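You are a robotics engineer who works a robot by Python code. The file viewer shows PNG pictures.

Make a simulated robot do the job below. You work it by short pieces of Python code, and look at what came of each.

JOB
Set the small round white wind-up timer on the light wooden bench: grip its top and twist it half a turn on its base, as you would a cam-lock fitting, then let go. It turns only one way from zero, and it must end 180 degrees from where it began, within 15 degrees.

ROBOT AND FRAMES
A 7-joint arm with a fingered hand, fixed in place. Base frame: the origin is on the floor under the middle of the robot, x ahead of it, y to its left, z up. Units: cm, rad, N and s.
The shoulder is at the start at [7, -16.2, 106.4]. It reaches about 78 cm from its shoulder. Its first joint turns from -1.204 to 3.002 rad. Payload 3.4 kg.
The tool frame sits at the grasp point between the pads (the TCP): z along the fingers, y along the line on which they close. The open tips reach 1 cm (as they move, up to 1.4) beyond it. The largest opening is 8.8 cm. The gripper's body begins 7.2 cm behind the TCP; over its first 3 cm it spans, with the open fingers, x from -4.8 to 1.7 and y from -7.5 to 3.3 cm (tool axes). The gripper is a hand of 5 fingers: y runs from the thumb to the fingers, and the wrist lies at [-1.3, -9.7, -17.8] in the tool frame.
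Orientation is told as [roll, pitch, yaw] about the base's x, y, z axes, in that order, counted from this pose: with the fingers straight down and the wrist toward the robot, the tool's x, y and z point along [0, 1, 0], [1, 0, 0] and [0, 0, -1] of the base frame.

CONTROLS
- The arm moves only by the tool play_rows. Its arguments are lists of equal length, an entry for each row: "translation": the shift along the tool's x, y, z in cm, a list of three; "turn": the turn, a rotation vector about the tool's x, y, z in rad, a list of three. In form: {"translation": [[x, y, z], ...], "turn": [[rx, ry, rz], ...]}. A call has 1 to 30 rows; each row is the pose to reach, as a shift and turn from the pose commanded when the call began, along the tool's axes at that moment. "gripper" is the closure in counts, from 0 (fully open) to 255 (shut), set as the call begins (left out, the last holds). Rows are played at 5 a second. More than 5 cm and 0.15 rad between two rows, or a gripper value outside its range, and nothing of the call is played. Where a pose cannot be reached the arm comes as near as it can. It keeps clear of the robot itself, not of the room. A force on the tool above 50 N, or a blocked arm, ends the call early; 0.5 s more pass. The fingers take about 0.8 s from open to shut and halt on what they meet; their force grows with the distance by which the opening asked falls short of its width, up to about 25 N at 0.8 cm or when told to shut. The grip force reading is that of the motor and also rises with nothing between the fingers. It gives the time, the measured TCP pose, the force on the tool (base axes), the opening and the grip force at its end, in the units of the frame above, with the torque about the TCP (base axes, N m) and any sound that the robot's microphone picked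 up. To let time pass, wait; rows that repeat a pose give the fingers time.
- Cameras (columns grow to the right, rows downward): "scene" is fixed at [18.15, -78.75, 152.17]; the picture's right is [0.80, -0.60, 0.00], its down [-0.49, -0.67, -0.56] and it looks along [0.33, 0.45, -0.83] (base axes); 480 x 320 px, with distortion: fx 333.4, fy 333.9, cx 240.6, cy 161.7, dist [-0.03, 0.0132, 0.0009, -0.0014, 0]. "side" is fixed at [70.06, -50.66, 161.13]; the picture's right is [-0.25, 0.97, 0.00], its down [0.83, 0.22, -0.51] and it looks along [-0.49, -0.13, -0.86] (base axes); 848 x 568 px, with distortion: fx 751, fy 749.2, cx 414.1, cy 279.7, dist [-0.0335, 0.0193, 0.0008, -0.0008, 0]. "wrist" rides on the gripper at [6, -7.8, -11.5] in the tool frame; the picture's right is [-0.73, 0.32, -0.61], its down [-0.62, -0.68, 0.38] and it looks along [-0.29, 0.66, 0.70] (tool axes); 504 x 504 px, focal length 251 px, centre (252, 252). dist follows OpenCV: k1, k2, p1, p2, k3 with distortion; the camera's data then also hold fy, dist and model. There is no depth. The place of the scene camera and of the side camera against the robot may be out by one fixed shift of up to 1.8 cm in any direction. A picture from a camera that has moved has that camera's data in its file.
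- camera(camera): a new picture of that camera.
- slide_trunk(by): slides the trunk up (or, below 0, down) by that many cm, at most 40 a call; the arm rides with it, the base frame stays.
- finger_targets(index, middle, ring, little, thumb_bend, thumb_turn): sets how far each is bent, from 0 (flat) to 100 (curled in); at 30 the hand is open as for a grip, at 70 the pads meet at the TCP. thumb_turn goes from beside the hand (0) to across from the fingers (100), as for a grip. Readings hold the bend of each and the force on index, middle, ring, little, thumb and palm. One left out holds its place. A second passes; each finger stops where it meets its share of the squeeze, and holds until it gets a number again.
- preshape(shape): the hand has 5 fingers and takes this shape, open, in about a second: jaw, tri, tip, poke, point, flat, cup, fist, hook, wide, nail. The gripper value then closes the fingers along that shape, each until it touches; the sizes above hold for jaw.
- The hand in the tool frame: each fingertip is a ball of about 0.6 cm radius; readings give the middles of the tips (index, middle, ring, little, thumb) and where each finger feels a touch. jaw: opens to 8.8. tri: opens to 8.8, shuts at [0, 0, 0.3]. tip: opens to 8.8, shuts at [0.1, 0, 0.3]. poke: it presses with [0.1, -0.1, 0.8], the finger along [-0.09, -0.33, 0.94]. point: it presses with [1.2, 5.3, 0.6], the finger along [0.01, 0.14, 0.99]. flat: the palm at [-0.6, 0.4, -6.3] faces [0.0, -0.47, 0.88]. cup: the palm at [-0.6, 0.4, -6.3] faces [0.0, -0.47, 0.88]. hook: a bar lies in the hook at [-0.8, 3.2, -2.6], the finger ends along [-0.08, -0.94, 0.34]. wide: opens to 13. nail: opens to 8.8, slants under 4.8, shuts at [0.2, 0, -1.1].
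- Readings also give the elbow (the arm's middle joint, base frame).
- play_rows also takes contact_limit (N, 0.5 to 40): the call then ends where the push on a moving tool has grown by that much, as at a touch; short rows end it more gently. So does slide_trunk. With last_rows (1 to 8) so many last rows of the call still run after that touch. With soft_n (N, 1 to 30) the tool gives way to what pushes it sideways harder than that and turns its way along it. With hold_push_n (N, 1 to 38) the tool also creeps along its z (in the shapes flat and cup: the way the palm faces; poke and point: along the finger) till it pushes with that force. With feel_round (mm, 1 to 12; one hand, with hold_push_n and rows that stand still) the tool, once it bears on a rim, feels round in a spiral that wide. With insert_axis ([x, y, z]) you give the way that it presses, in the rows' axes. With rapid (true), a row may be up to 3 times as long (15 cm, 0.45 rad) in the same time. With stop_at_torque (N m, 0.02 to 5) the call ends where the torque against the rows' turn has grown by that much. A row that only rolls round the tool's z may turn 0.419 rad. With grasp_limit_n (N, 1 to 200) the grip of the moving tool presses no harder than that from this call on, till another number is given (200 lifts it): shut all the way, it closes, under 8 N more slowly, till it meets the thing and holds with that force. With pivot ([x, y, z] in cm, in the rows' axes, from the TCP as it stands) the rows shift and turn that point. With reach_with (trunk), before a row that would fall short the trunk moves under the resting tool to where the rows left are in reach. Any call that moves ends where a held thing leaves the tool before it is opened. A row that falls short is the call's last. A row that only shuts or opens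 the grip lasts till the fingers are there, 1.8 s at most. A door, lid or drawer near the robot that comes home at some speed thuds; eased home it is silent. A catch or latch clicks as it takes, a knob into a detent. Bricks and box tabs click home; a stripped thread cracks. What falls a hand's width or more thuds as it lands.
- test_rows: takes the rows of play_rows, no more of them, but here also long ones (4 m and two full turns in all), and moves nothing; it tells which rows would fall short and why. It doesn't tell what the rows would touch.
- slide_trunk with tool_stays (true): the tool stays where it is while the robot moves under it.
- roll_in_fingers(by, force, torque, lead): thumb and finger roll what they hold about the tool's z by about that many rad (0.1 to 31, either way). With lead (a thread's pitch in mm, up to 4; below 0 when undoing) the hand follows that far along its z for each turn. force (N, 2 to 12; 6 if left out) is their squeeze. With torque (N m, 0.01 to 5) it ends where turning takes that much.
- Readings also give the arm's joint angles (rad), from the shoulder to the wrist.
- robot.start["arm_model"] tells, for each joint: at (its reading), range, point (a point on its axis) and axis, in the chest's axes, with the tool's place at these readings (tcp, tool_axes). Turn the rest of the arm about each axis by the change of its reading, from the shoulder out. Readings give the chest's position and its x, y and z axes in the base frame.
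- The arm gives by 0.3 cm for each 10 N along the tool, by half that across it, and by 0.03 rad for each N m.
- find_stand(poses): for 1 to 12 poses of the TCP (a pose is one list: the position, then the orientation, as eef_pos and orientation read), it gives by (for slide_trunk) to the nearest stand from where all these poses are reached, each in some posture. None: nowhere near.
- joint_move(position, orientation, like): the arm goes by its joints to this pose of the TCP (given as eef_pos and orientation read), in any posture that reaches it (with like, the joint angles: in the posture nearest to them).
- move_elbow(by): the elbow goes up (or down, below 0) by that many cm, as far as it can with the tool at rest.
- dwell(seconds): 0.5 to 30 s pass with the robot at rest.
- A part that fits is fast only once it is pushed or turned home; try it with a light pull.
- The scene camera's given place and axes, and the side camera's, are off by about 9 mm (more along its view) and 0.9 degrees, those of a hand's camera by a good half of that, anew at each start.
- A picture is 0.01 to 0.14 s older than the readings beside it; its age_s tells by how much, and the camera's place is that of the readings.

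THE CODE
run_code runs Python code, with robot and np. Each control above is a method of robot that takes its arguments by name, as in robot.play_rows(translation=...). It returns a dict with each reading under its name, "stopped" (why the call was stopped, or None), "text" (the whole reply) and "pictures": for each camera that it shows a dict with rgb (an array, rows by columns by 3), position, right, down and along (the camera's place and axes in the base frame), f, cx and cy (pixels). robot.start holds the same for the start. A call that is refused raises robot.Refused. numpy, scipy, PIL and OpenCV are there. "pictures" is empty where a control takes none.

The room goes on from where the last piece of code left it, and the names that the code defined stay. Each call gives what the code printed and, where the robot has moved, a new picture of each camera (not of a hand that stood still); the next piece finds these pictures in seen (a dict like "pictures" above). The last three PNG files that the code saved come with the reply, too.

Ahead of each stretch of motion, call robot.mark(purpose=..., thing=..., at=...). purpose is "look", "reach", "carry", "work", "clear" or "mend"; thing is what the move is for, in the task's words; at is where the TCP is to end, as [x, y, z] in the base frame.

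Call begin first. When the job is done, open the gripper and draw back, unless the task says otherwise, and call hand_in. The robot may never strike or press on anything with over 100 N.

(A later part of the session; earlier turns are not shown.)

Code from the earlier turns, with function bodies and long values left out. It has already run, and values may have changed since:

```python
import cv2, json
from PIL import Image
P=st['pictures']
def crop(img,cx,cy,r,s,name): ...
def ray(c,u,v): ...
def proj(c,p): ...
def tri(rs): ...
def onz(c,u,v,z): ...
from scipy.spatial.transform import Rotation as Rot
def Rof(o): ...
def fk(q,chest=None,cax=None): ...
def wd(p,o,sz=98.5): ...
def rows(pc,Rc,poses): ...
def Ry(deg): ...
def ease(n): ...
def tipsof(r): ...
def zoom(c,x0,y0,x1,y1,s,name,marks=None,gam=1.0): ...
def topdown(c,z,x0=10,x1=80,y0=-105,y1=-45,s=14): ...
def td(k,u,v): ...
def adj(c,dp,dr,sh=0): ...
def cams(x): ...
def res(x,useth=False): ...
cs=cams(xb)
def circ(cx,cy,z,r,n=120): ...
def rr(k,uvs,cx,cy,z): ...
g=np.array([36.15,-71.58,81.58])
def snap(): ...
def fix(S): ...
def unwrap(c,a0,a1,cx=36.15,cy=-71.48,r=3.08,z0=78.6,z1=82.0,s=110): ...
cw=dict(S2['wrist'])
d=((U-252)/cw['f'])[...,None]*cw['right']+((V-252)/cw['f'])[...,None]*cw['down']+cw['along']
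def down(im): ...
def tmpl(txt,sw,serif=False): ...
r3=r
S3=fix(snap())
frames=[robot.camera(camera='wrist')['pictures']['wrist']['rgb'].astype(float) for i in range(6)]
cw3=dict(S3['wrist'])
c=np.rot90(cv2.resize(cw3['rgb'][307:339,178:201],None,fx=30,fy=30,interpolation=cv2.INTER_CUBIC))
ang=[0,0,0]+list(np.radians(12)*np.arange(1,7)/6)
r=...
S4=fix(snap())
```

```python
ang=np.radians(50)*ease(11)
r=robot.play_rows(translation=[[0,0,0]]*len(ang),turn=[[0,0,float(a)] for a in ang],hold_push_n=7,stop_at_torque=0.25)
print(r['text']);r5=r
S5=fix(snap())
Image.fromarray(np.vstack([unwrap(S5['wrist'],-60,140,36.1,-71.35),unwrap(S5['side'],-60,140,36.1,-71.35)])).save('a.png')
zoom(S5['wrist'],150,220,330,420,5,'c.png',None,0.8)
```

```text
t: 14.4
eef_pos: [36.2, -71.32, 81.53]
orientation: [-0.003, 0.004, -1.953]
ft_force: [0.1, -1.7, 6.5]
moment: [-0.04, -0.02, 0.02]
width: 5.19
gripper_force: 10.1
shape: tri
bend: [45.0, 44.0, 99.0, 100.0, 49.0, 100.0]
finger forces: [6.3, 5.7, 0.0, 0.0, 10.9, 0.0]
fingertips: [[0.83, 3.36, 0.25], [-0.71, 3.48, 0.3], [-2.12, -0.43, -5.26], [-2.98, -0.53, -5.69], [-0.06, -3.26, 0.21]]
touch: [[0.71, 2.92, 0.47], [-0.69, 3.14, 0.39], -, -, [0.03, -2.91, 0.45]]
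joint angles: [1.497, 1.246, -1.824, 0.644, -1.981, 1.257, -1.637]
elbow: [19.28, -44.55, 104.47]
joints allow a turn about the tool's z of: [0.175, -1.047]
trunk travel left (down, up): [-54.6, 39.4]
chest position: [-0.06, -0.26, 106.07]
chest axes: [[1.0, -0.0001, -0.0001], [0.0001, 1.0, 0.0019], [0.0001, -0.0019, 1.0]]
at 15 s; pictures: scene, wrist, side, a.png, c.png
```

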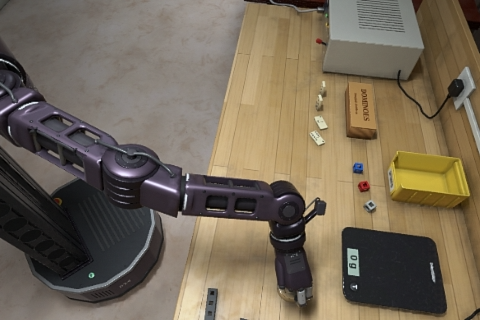

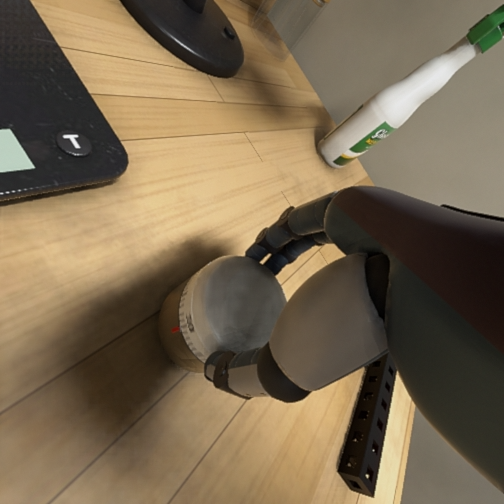

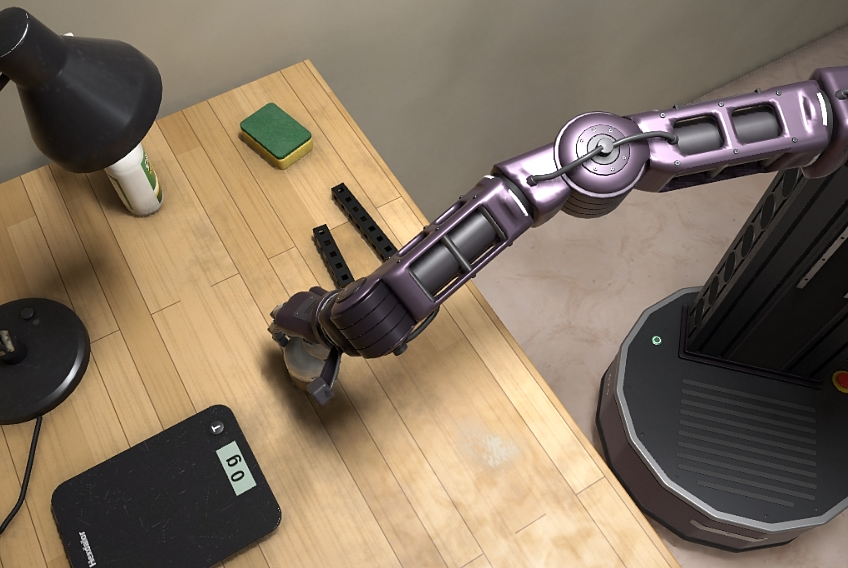

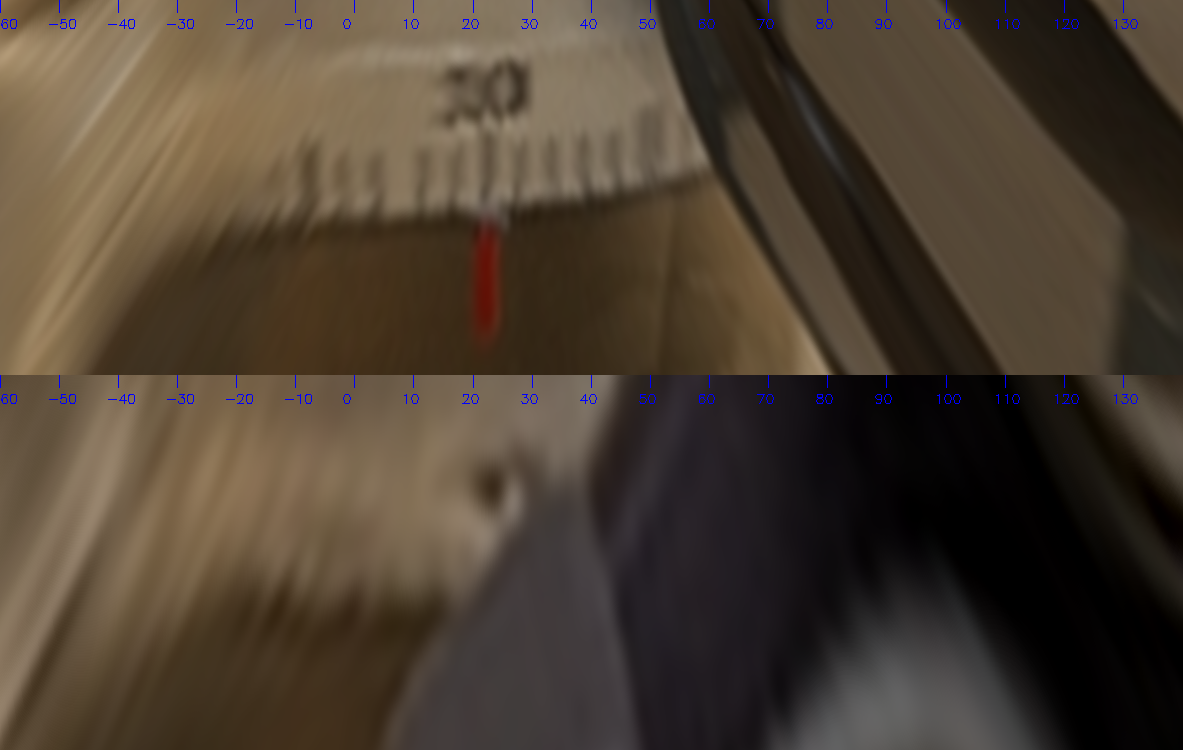

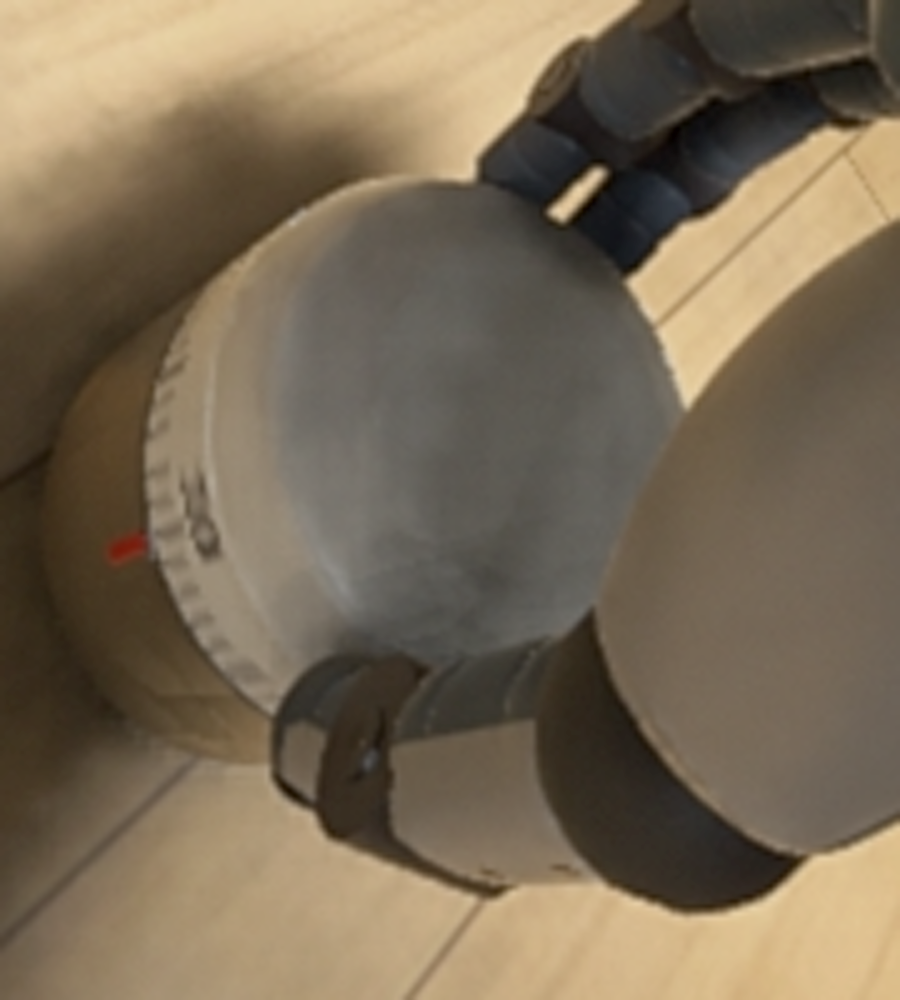

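```python
def stroke(back,fwd):
    a=[0]+list(-np.radians(back)*ease(12))
    r=robot.play_rows(translation=[[0,0,0]]*len(a),turn=[[0,0,float(x)] for x in a],gripper=15)
    print(r['text'],'\n')
    if r['stopped']: return r,None
    Sb=fix(snap())
    a=[0,0,0]+list(np.radians(fwd)*ease(13))
    r=robot.play_rows(translation=[[0,0,0]]*len(a),turn=[[0,0,float(x)] for x in a],gripper=255,grasp_limit_n=20,hold_push_n=7,stop_at_torque=0.25)
    print(r['text'])
    return r,Sb
robot.mark(purpose="work",thing="timer's top: regrip and twist on",at=[36.1,-71.35,81.5])
r6,S6b=stroke(61,61.5)
S6=fix(snap())
Image.fromarray(np.vstack([unwrap(S6b['side'],-60,140,36.1,-71.35),unwrap(S6b['wrist'],-60,140,36.1,-71.35),unwrap(S6['wrist'],-60,140,36.1,-71.35)])).save('a.png')
zoom(S6['wrist'],150,220,330,420,5,'c.png',None,0.8)
```

```text
t: 19.1
eef_pos: [36.11, -71.38, 81.3]
orientation: [-0.001, 0.006, -0.889]
ft_force: [-0.8, 0.4, 0.7]
moment: [-0.01, -0.05, 0.0]
width: 8.03
gripper_force: 0.1
shape: tri
bend: [31.0, 32.0, 95.0, 96.0, 35.0, 98.0]
finger forces: [0.0, 0.0, 0.1, 0.1, 0.0, 0.1]
fingertips: [[0.68, 4.71, 0.23], [-0.71, 4.68, 0.44], [-2.12, -0.57, -4.6], [-3.05, -0.7, -5.18], [0.03, -4.82, 0.2]]
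joint angles: [1.459, 1.553, -1.759, 0.937, -1.623, 0.716, -2.766]
elbow: [10.05, -46.76, 105.13]
joints allow a turn about the tool's z of: [1.222, 0.0]
trunk travel left (down, up): [-54.6, 39.4]
chest position: [-0.02, -0.24, 105.94]
chest axes: [[1.0, 0.0, 0.0], [0.0, 1.0, 0.003], [0.0, -0.003, 1.0]] 

t: 24.5
eef_pos: [35.85, -71.41, 81.14]
orientation: [0.001, 0.001, -1.968]
ft_force: [-2.1, 0.3, 5.8]
moment: [0.07, 0.01, 0.02]
width: 5.46
gripper_force: 20.0
shape: tri
bend: [46.0, 47.0, 100.0, 100.0, 45.0, 99.0]
finger forces: [10.0, 9.9, 0.1, 0.1, 18.6, 0.0]
fingertips: [[0.75, 3.21, 0.28], [-0.7, 3.22, 0.32], [-2.08, -0.42, -5.57], [-3.14, -0.51, -5.98], [0.0, -3.54, 0.29]]
touch: [[0.66, 2.88, 0.21], [-0.63, 2.9, 0.27], -, -, [0.11, -3.24, 0.23]]
joint angles: [1.429, 1.25, -1.723, 0.646, -2.025, 1.269, -1.623]
elbow: [19.38, -44.78, 103.84]
joints allow a turn about the tool's z of: [0.0, -1.047]
trunk travel left (down, up): [-54.6, 39.4]
chest position: [0.03, -0.29, 105.99]
chest axes: [[1.0, 0.0, 0.0007], [0.0, 1.0, 0.0018], [-0.0007, -0.0018, 1.0]]
at 25 s; pictures: scene, wrist, side, a.png, c.png
```

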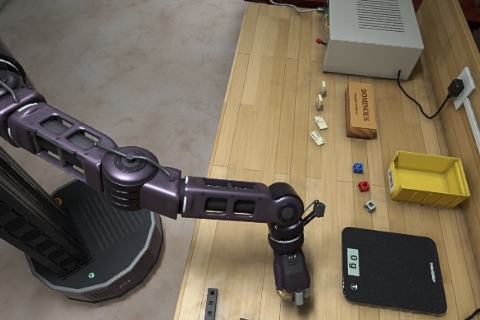

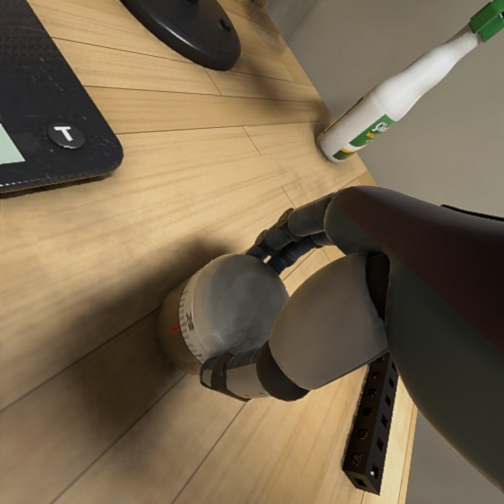

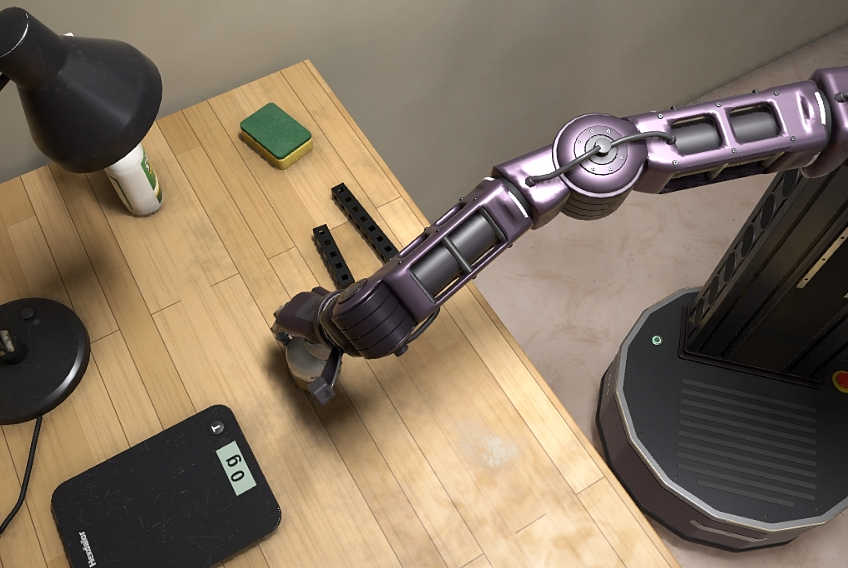

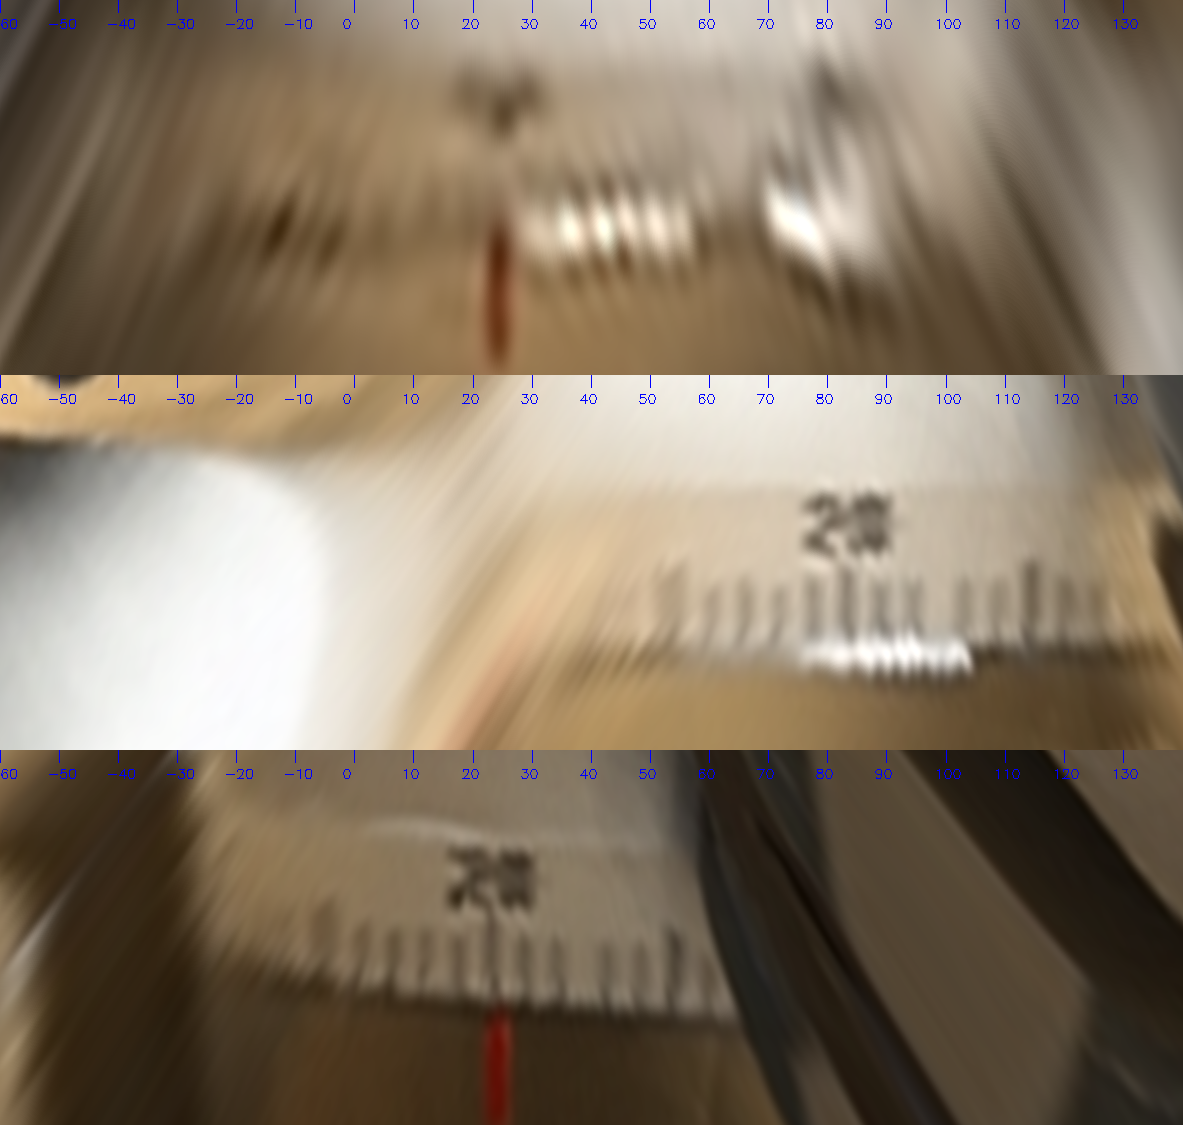

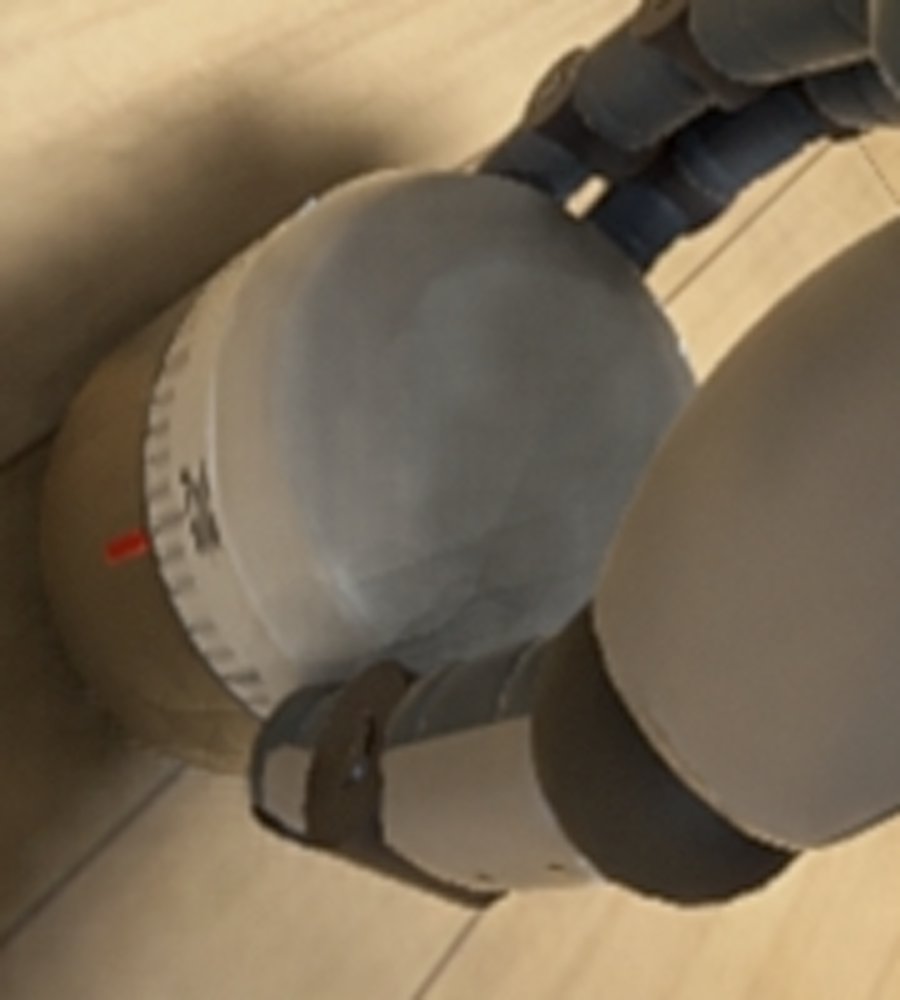

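```python
robot.mark(purpose="work",thing="timer's top: regrip and twist to half a turn",at=[36.1,-71.35,81.3])
e=np.r_[0,ease(12)]
r=robot.play_rows(translation=[[0,0,float(-0.4*s)] for s in e],turn=[[0,0,float(-np.radians(61)*s)] for s in e],gripper=15)
print(r['text'],'\n')
assert not r['stopped'] and r['eef_pos'][2]<81.9
S7b=fix(snap())
a=[0,0,0]+list(np.radians(61)*ease(13))
r7=robot.play_rows(translation=[[0,0,0]]*len(a),turn=[[0,0,float(x)] for x in a],gripper=255,grasp_limit_n=20,hold_push_n=7,stop_at_torque=0.25)
print(r7['text'])
S7=fix(snap())
Image.fromarray(np.vstack([unwrap(S7b['side'],-60,140,36.1,-71.35),unwrap(S7b['wrist'],-60,140,36.1,-71.35),unwrap(S7['wrist'],-60,140,36.1,-71.35)])).save('a.png')
zoom(S7['wrist'],150,220,330,420,5,'c.png',None,0.8)
```

```text
t: 29.1
eef_pos: [36.08, -71.32, 81.16]
orientation: [-0.002, 0.004, -0.903]
ft_force: [0.5, 1.0, -0.3]
moment: [0.0, 0.0, -0.02]
width: 8.13
gripper_force: 0.1
shape: tri
bend: [33.0, 32.0, 95.0, 96.0, 33.0, 97.0]
finger forces: [0.0, 0.0, 0.0, 0.0, 0.0, 0.0]
fingertips: [[0.81, 4.62, 0.31], [-0.68, 4.78, 0.44], [-2.15, -0.49, -4.69], [-2.99, -0.65, -5.22], [0.0, -4.79, 0.16]]
joint angles: [1.367, 1.552, -1.669, 0.937, -1.641, 0.716, -2.74]
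elbow: [10.33, -47.18, 105.12]
joints allow a turn about the tool's z of: [1.222, 0.0]
trunk travel left (down, up): [-54.6, 39.4]
chest position: [-0.06, -0.29, 105.97]
chest axes: [[1.0, 0.0, 0.0], [0.0, 1.0, 0.0031], [0.0, -0.0031, 1.0]] 

t: 35.1
eef_pos: [35.78, -71.46, 80.83]
orientation: [0.001, 0.004, -1.964]
ft_force: [-2.0, -0.4, 8.0]
moment: [0.02, 0.02, 0.04]
width: 5.55
gripper_force: 20.1
shape: tri
bend: [48.0, 48.0, 100.0, 100.0, 43.0, 99.0]
finger forces: [9.7, 9.5, 0.0, 0.0, 17.5, 0.0]
fingertips: [[0.77, 2.95, 0.28], [-0.72, 3.0, 0.3], [-2.07, -0.38, -5.49], [-3.14, -0.42, -5.87], [0.06, -3.73, 0.31]]
touch: [[0.72, 2.68, 0.31], [-0.72, 2.71, 0.32], -, -, [-0.12, -3.36, 0.24]]
joint angles: [1.372, 1.246, -1.63, 0.632, -2.065, 1.274, -1.639]
elbow: [19.29, -44.61, 103.3]
joints allow a turn about the tool's z of: [0.0, -1.047]
trunk travel left (down, up): [-54.6, 39.4]
chest position: [0.01, -0.11, 106.03]
chest axes: [[1.0, 0.0, 0.0007], [0.0, 1.0, 0.0014], [-0.0007, -0.0014, 1.0]]
at 35 s; pictures: scene, wrist, side, a.png, c.png
```

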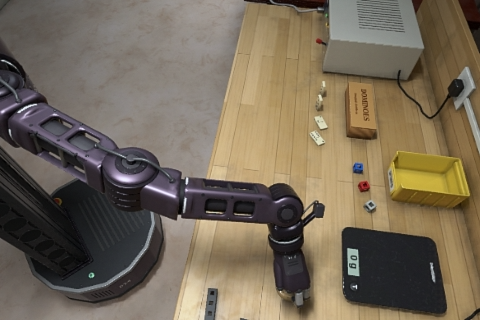

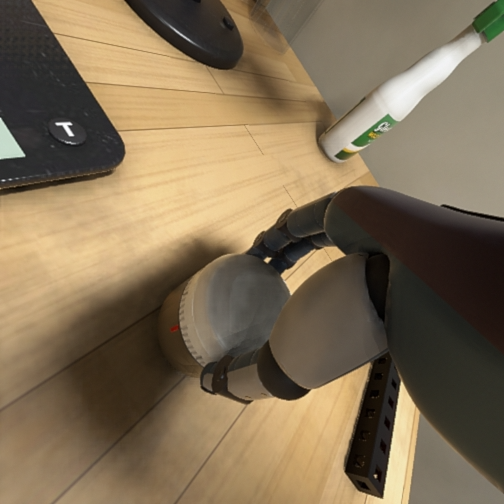

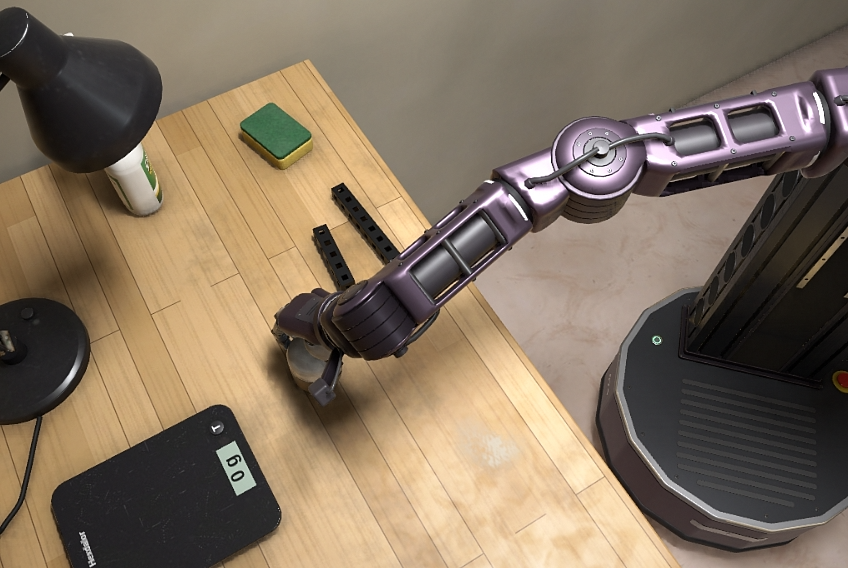

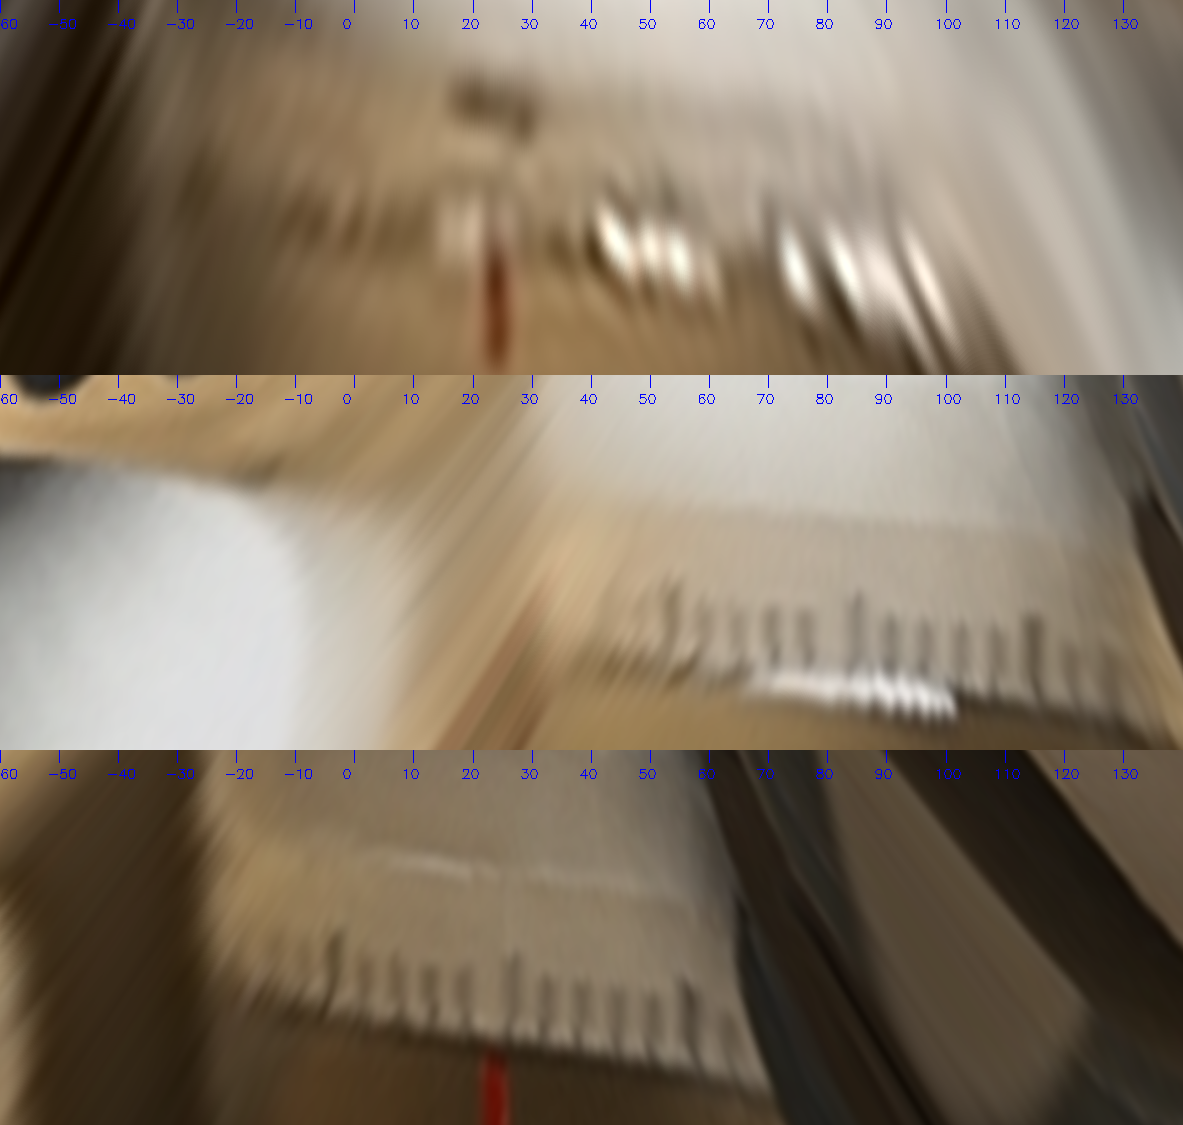

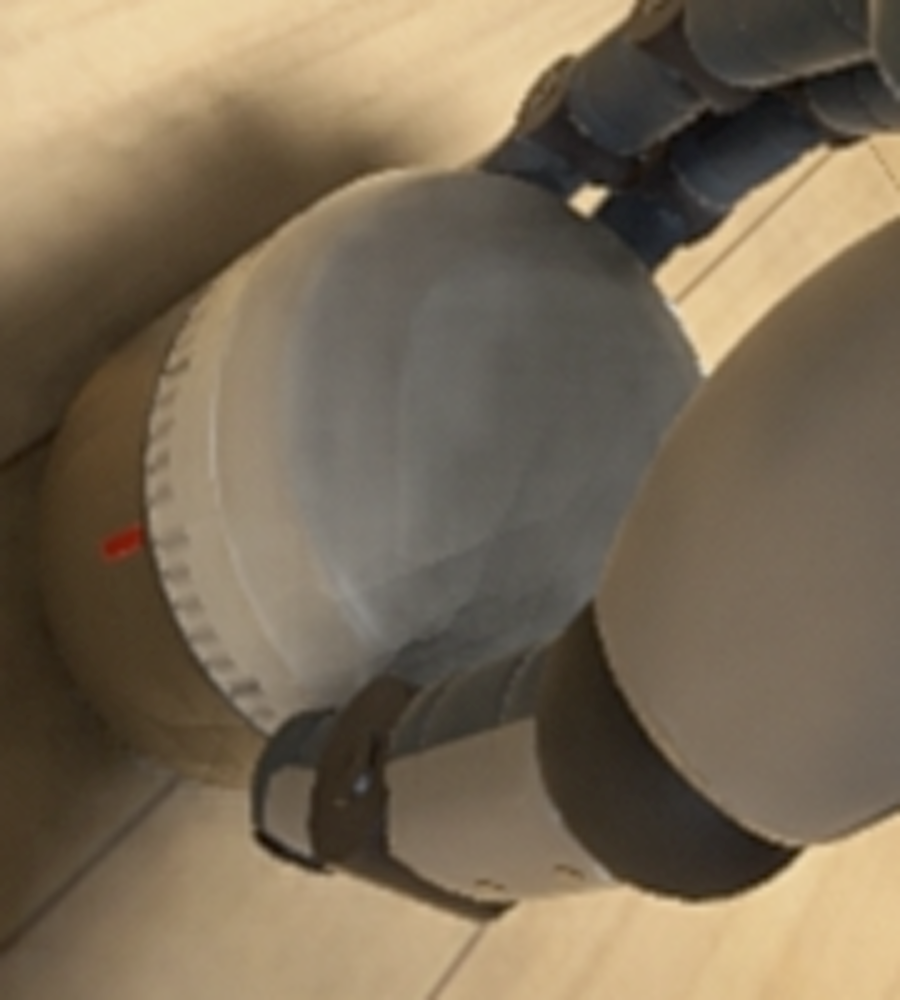

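```python
pc=np.array(r7['eef_pos']);Rc=Rof(r7['orientation'])
up=np.array([0,0,14.]);back=np.array([-3.5,9.5,0])
path=[(pc,Rc)]+[(pc+up*s+back*max(0,(s-0.3)/0.7)**1.5,Rc) for s in ease(11)]
tr=robot.test_rows(**rows(pc,Rc,path));print(tr['text'])
assert 'every row' in tr['text']
robot.mark(purpose="clear",thing="white wind-up timer",at=path[-1][0].tolist())
r8=robot.play_rows(**rows(pc,Rc,path),gripper=0);print(r8['text'])
S8=fix(snap())
Image.fromarray(np.vstack([unwrap(cs['side'],-60,140),unwrap(S8['side'],-60,140,36.0,-71.3),unwrap(S8['wrist'],-60,140,36.0,-71.3)])).save('a.png')
zoom(S8['side'],266,315,356,405,10,'b.png',None,0.8)
d=np.abs(S8['side']['rgb'].astype(int)-P['side']['rgb']).sum(2)
Image.fromarray(np.clip(d*2,0,255).astype(np.uint8)).save('c.png')
```

```text
would fall short: row 8, 9, 10, 11, 12 (row 8: joint 3, 6 at its end (1 is at the shoulder); short by 2.5 cm and 0.0 rad; another posture of the arm reaches the last pose; with reach_with the robot looks for a place from which the rows are in reach)
fingertips at the last pose, as now bent (base frame): [[32.2, -64.9, 94.2], [30.7, -64.3, 94.2], [30.8, -60.7, 100.0], [29.9, -60.3, 100.4], [34.0, -58.5, 94.2]]
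Traceback (most recent call last):
  File "code21", line 6, in <module>
    assert 'every row' in tr['text']
           ^^^^^^^^^^^^^^^^^^^^^^^^^
AssertionError
at 35 s; pictures: scene, wrist, side
```

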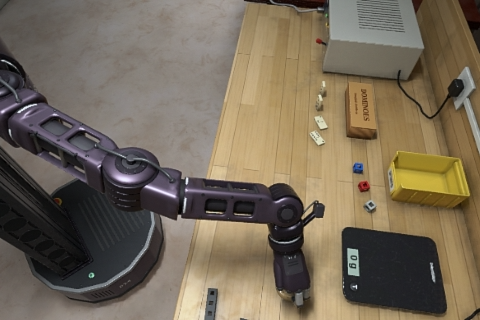

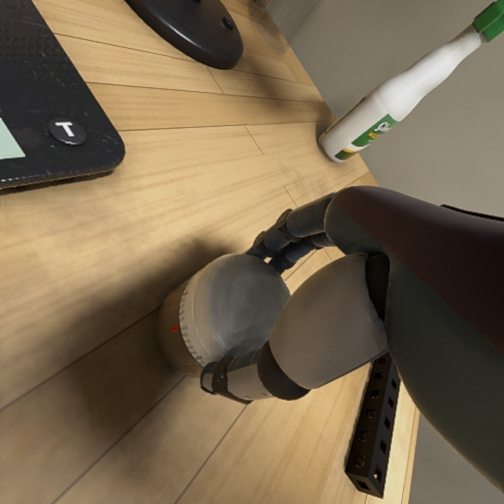

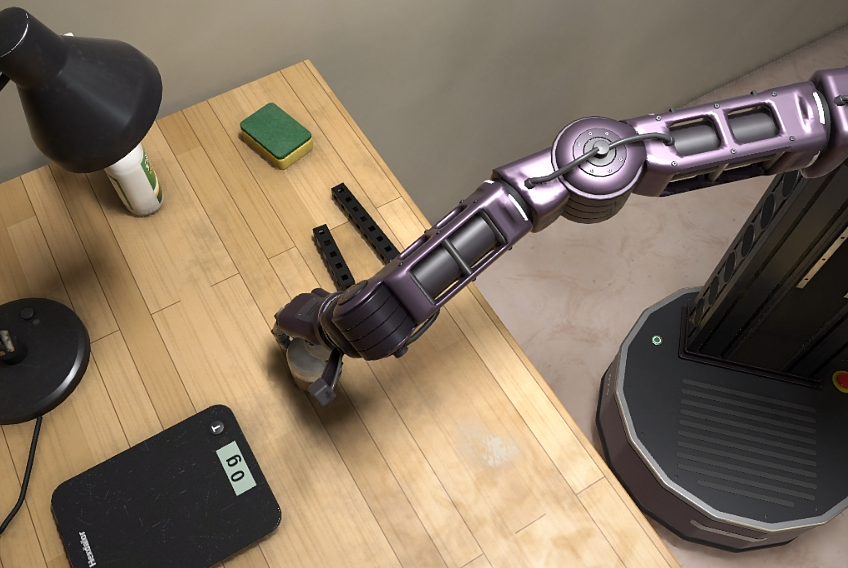

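```python
path=[(pc,Rc)]+[(pc+up*s+back*max(0,(s-0.3)/0.7)**1.5,Rot.from_rotvec([0,0,np.radians(52)*s]).as_matrix()@Rc) for s in ease(12)]
tr=robot.test_rows(**rows(pc,Rc,path));print(tr['text'])
assert 'every row' in tr['text']
robot.mark(purpose="clear",thing="white wind-up timer",at=path[-1][0].tolist())
r8=robot.play_rows(**rows(pc,Rc,path),gripper=0);print(r8['text'])
S8=fix(snap())
Image.fromarray(np.vstack([unwrap(cs['side'],-60,140),unwrap(S8['side'],-60,140,36.0,-71.3),unwrap(S8['wrist'],-60,140,36.0,-71.3)])).save('a.png')
zoom(S8['side'],266,315,356,405,10,'b.png',None,0.8)
d=np.abs(S8['side']['rgb'].astype(int)-P['side']['rgb']).sum(2)
Image.fromarray(np.clip(d*2,0,255).astype(np.uint8)).save('c.png')
```

```text
every row is in reach
fingertips at the last pose, as now bent (base frame): [[34.7, -64.1, 94.2], [33.4, -64.9, 94.2], [30.6, -62.6, 100.0], [29.7, -63.1, 100.4], [30.8, -58.6, 94.3]]
t: 40.3
eef_pos: [32.52, -61.96, 94.45]
orientation: [-0.007, 0.001, -1.053]
ft_force: [-0.7, 0.6, 0.6]
moment: [-0.02, 0.01, -0.02]
width: 8.67
gripper_force: 0.1
shape: tri
bend: [30.0, 30.0, 95.0, 96.0, 30.0, 97.0]
finger forces: [0.0, 0.0, 0.0, 0.0, 0.0, 0.0]
fingertips: [[0.66, 5.0, 0.24], [-0.82, 5.04, 0.39], [-2.06, -0.63, -4.6], [-3.04, -0.76, -5.17], [0.07, -5.04, 0.16]]
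joint angles: [1.562, 1.822, -1.363, 1.653, -2.053, 1.358, -2.253]
elbow: [1.96, -46.68, 107.32]
joints allow a turn about the tool's z of: [0.175, -0.524]
trunk travel left (down, up): [-54.6, 39.4]
chest position: [-0.1, -0.27, 106.74]
chest axes: [[1.0, 0.0, 0.0004], [0.0, 1.0, 0.0027], [-0.0004, -0.0027, 1.0]]
at 40 s; pictures: scene, wrist, side, a.png, b.png, c.png
```

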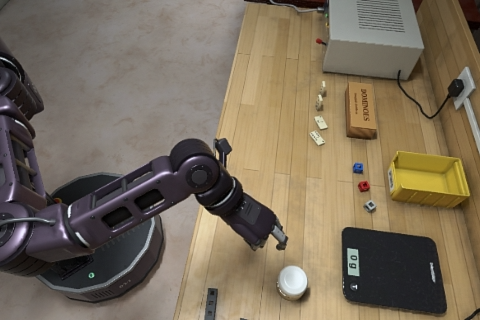

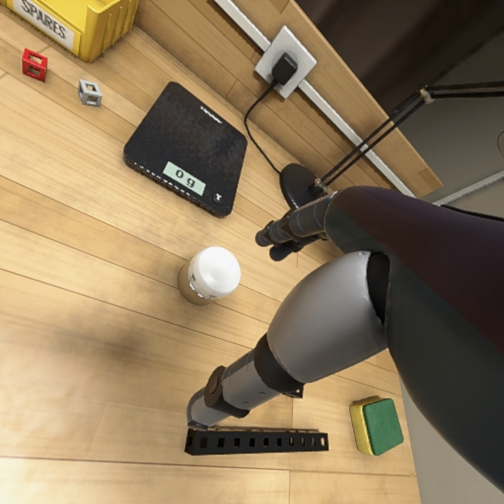

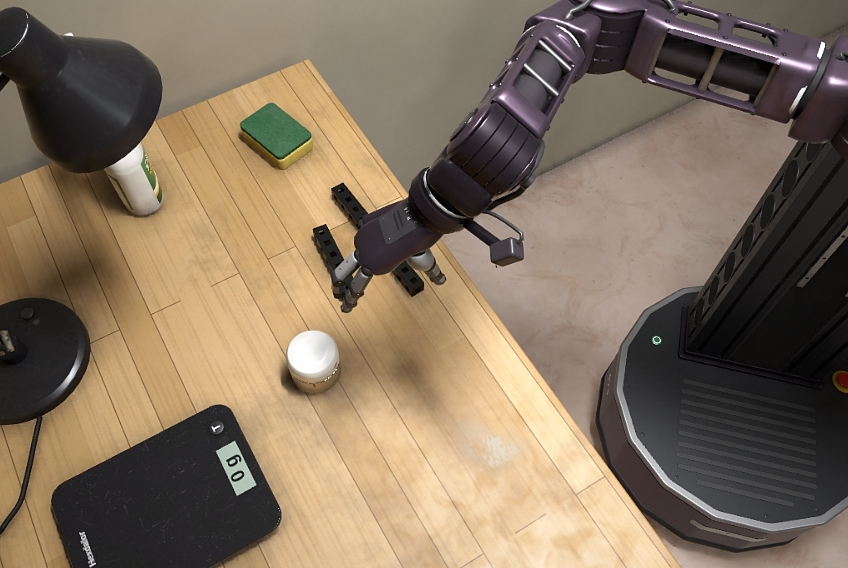

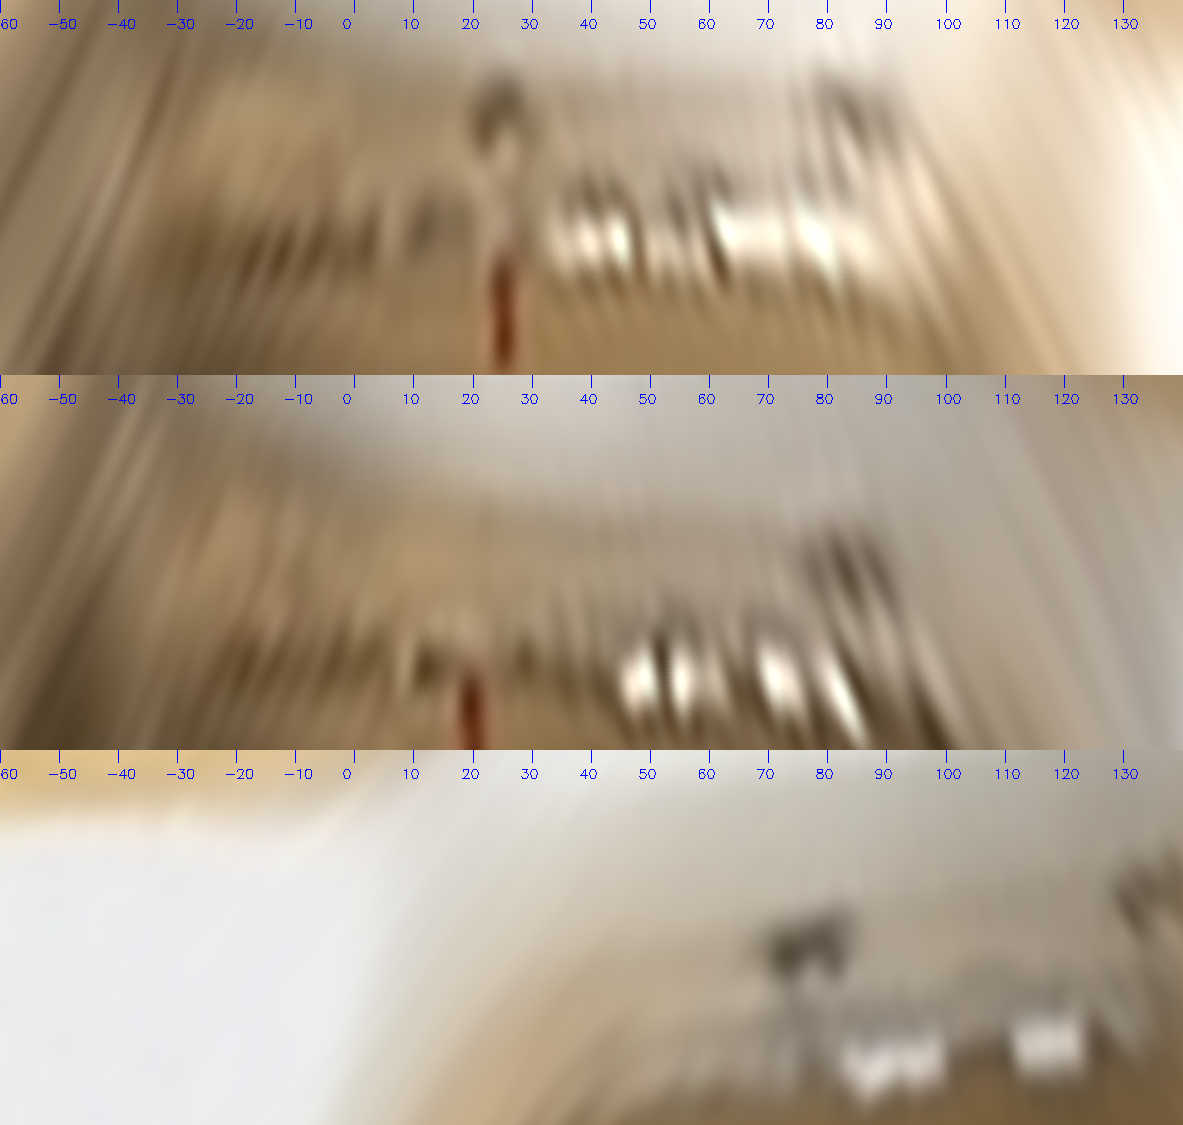

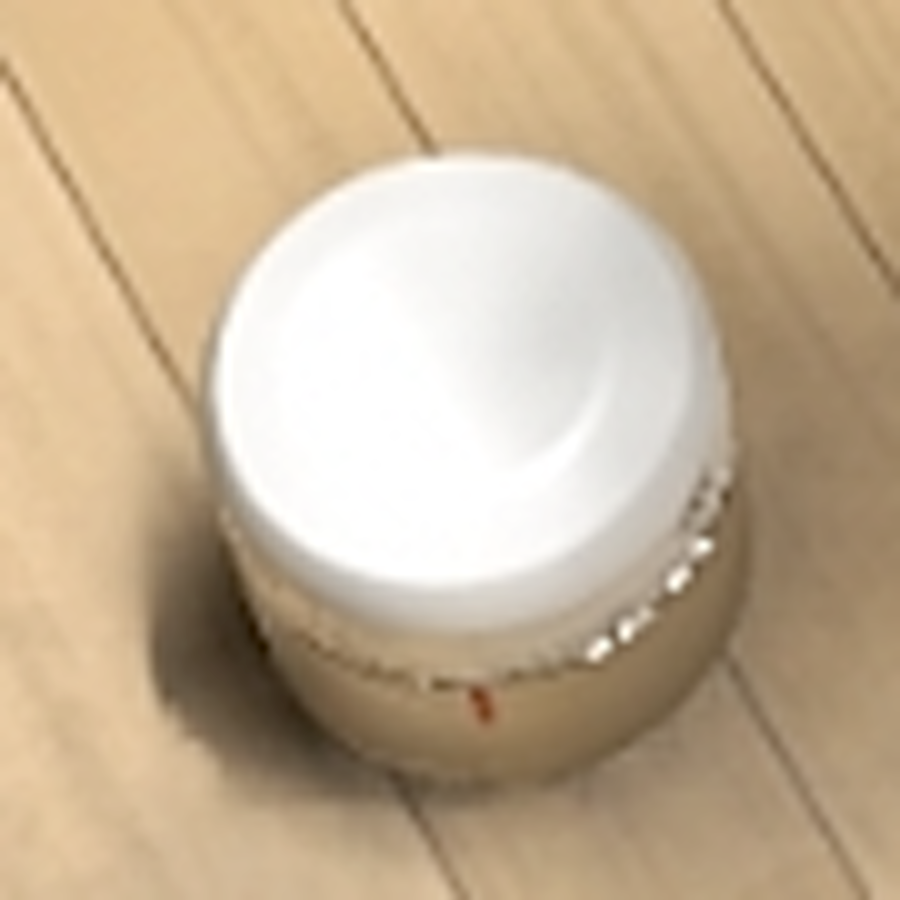

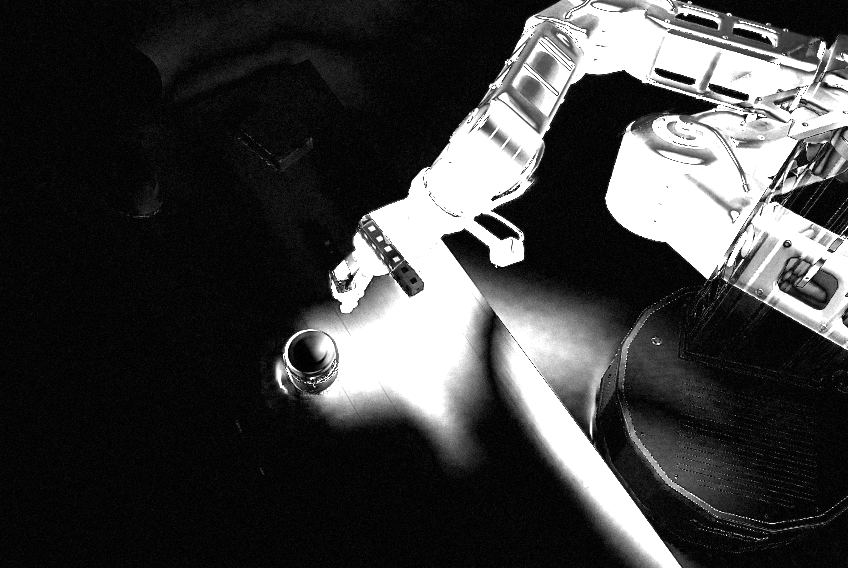

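```python
S9=fix(snap())
Image.fromarray(np.vstack([unwrap(cs['side'],-60,160),unwrap(S9['side'],-60,160,36.14,-71.11),unwrap(S9['wrist'],-60,160,36.14,-71.11)])).save('a.png')
d=np.abs(S9['scene']['rgb'].astype(int)-P['scene']['rgb']).sum(2)
Image.fromarray(cv2.resize(np.clip(d*2,0,255).astype(np.uint8),None,fx=2,fy=2)).save('c.png')
```

```text
at 40 s; pictures: a.png, c.png
```

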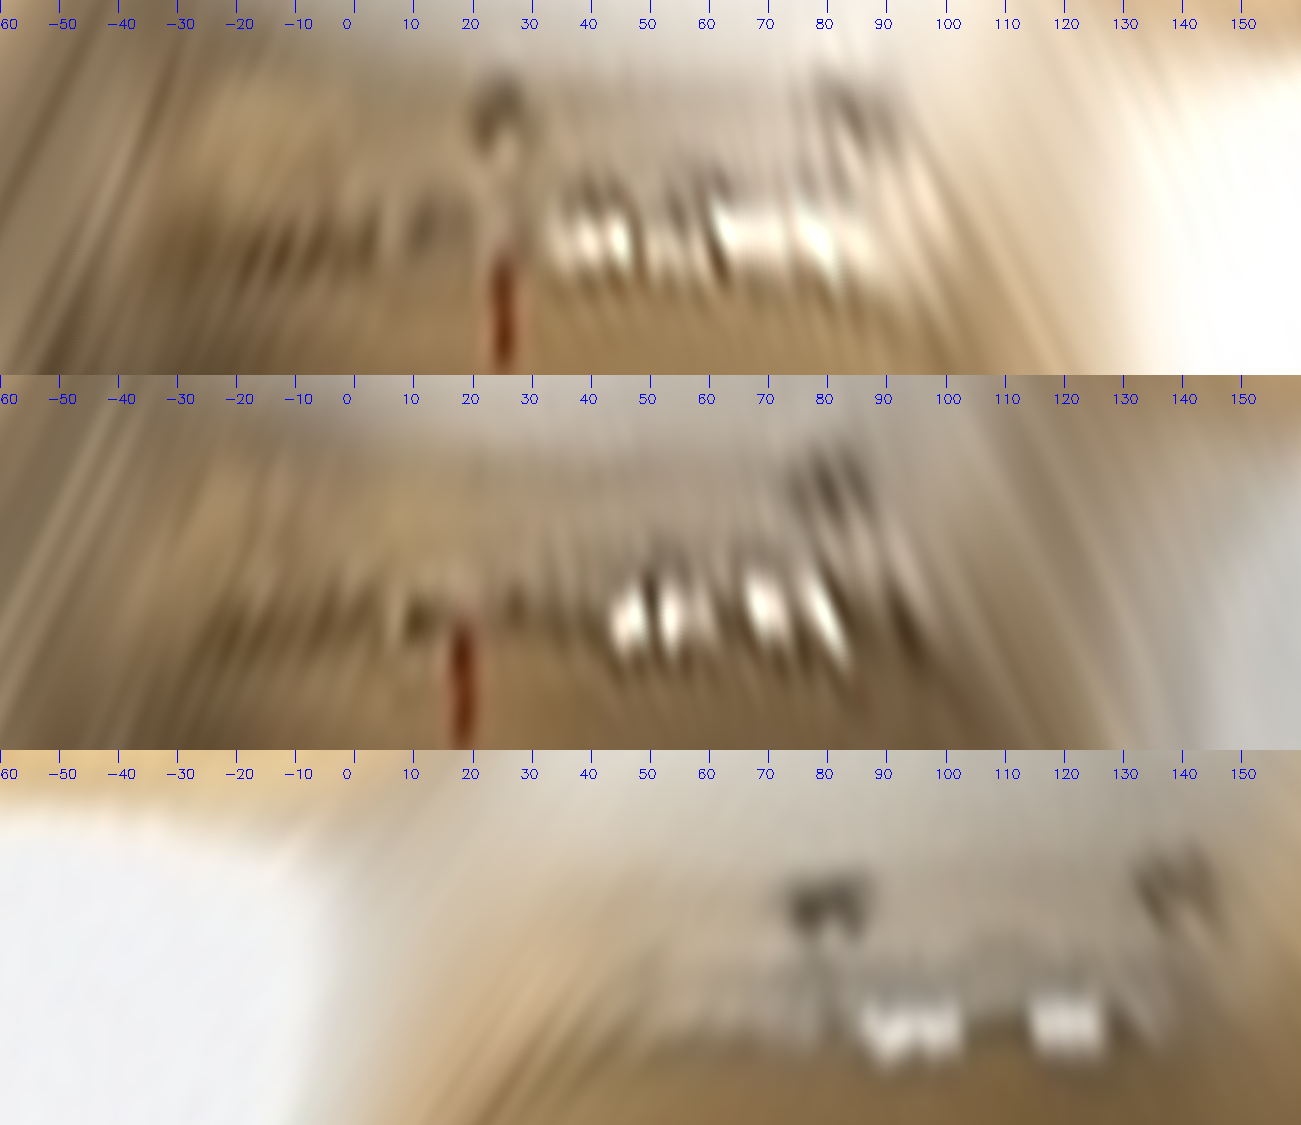

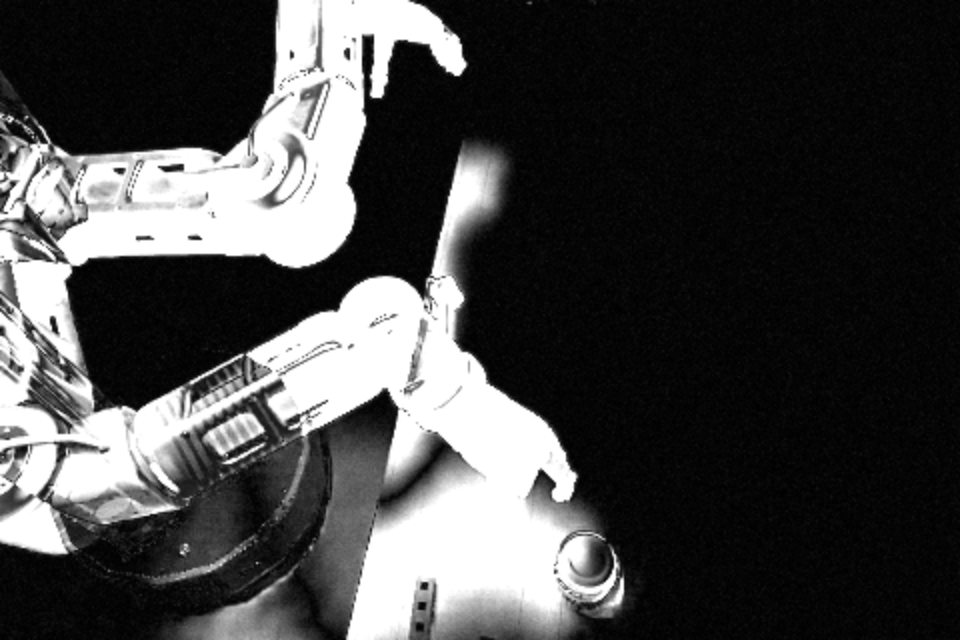

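Request:
hand_in()

```text
Handed in.
```

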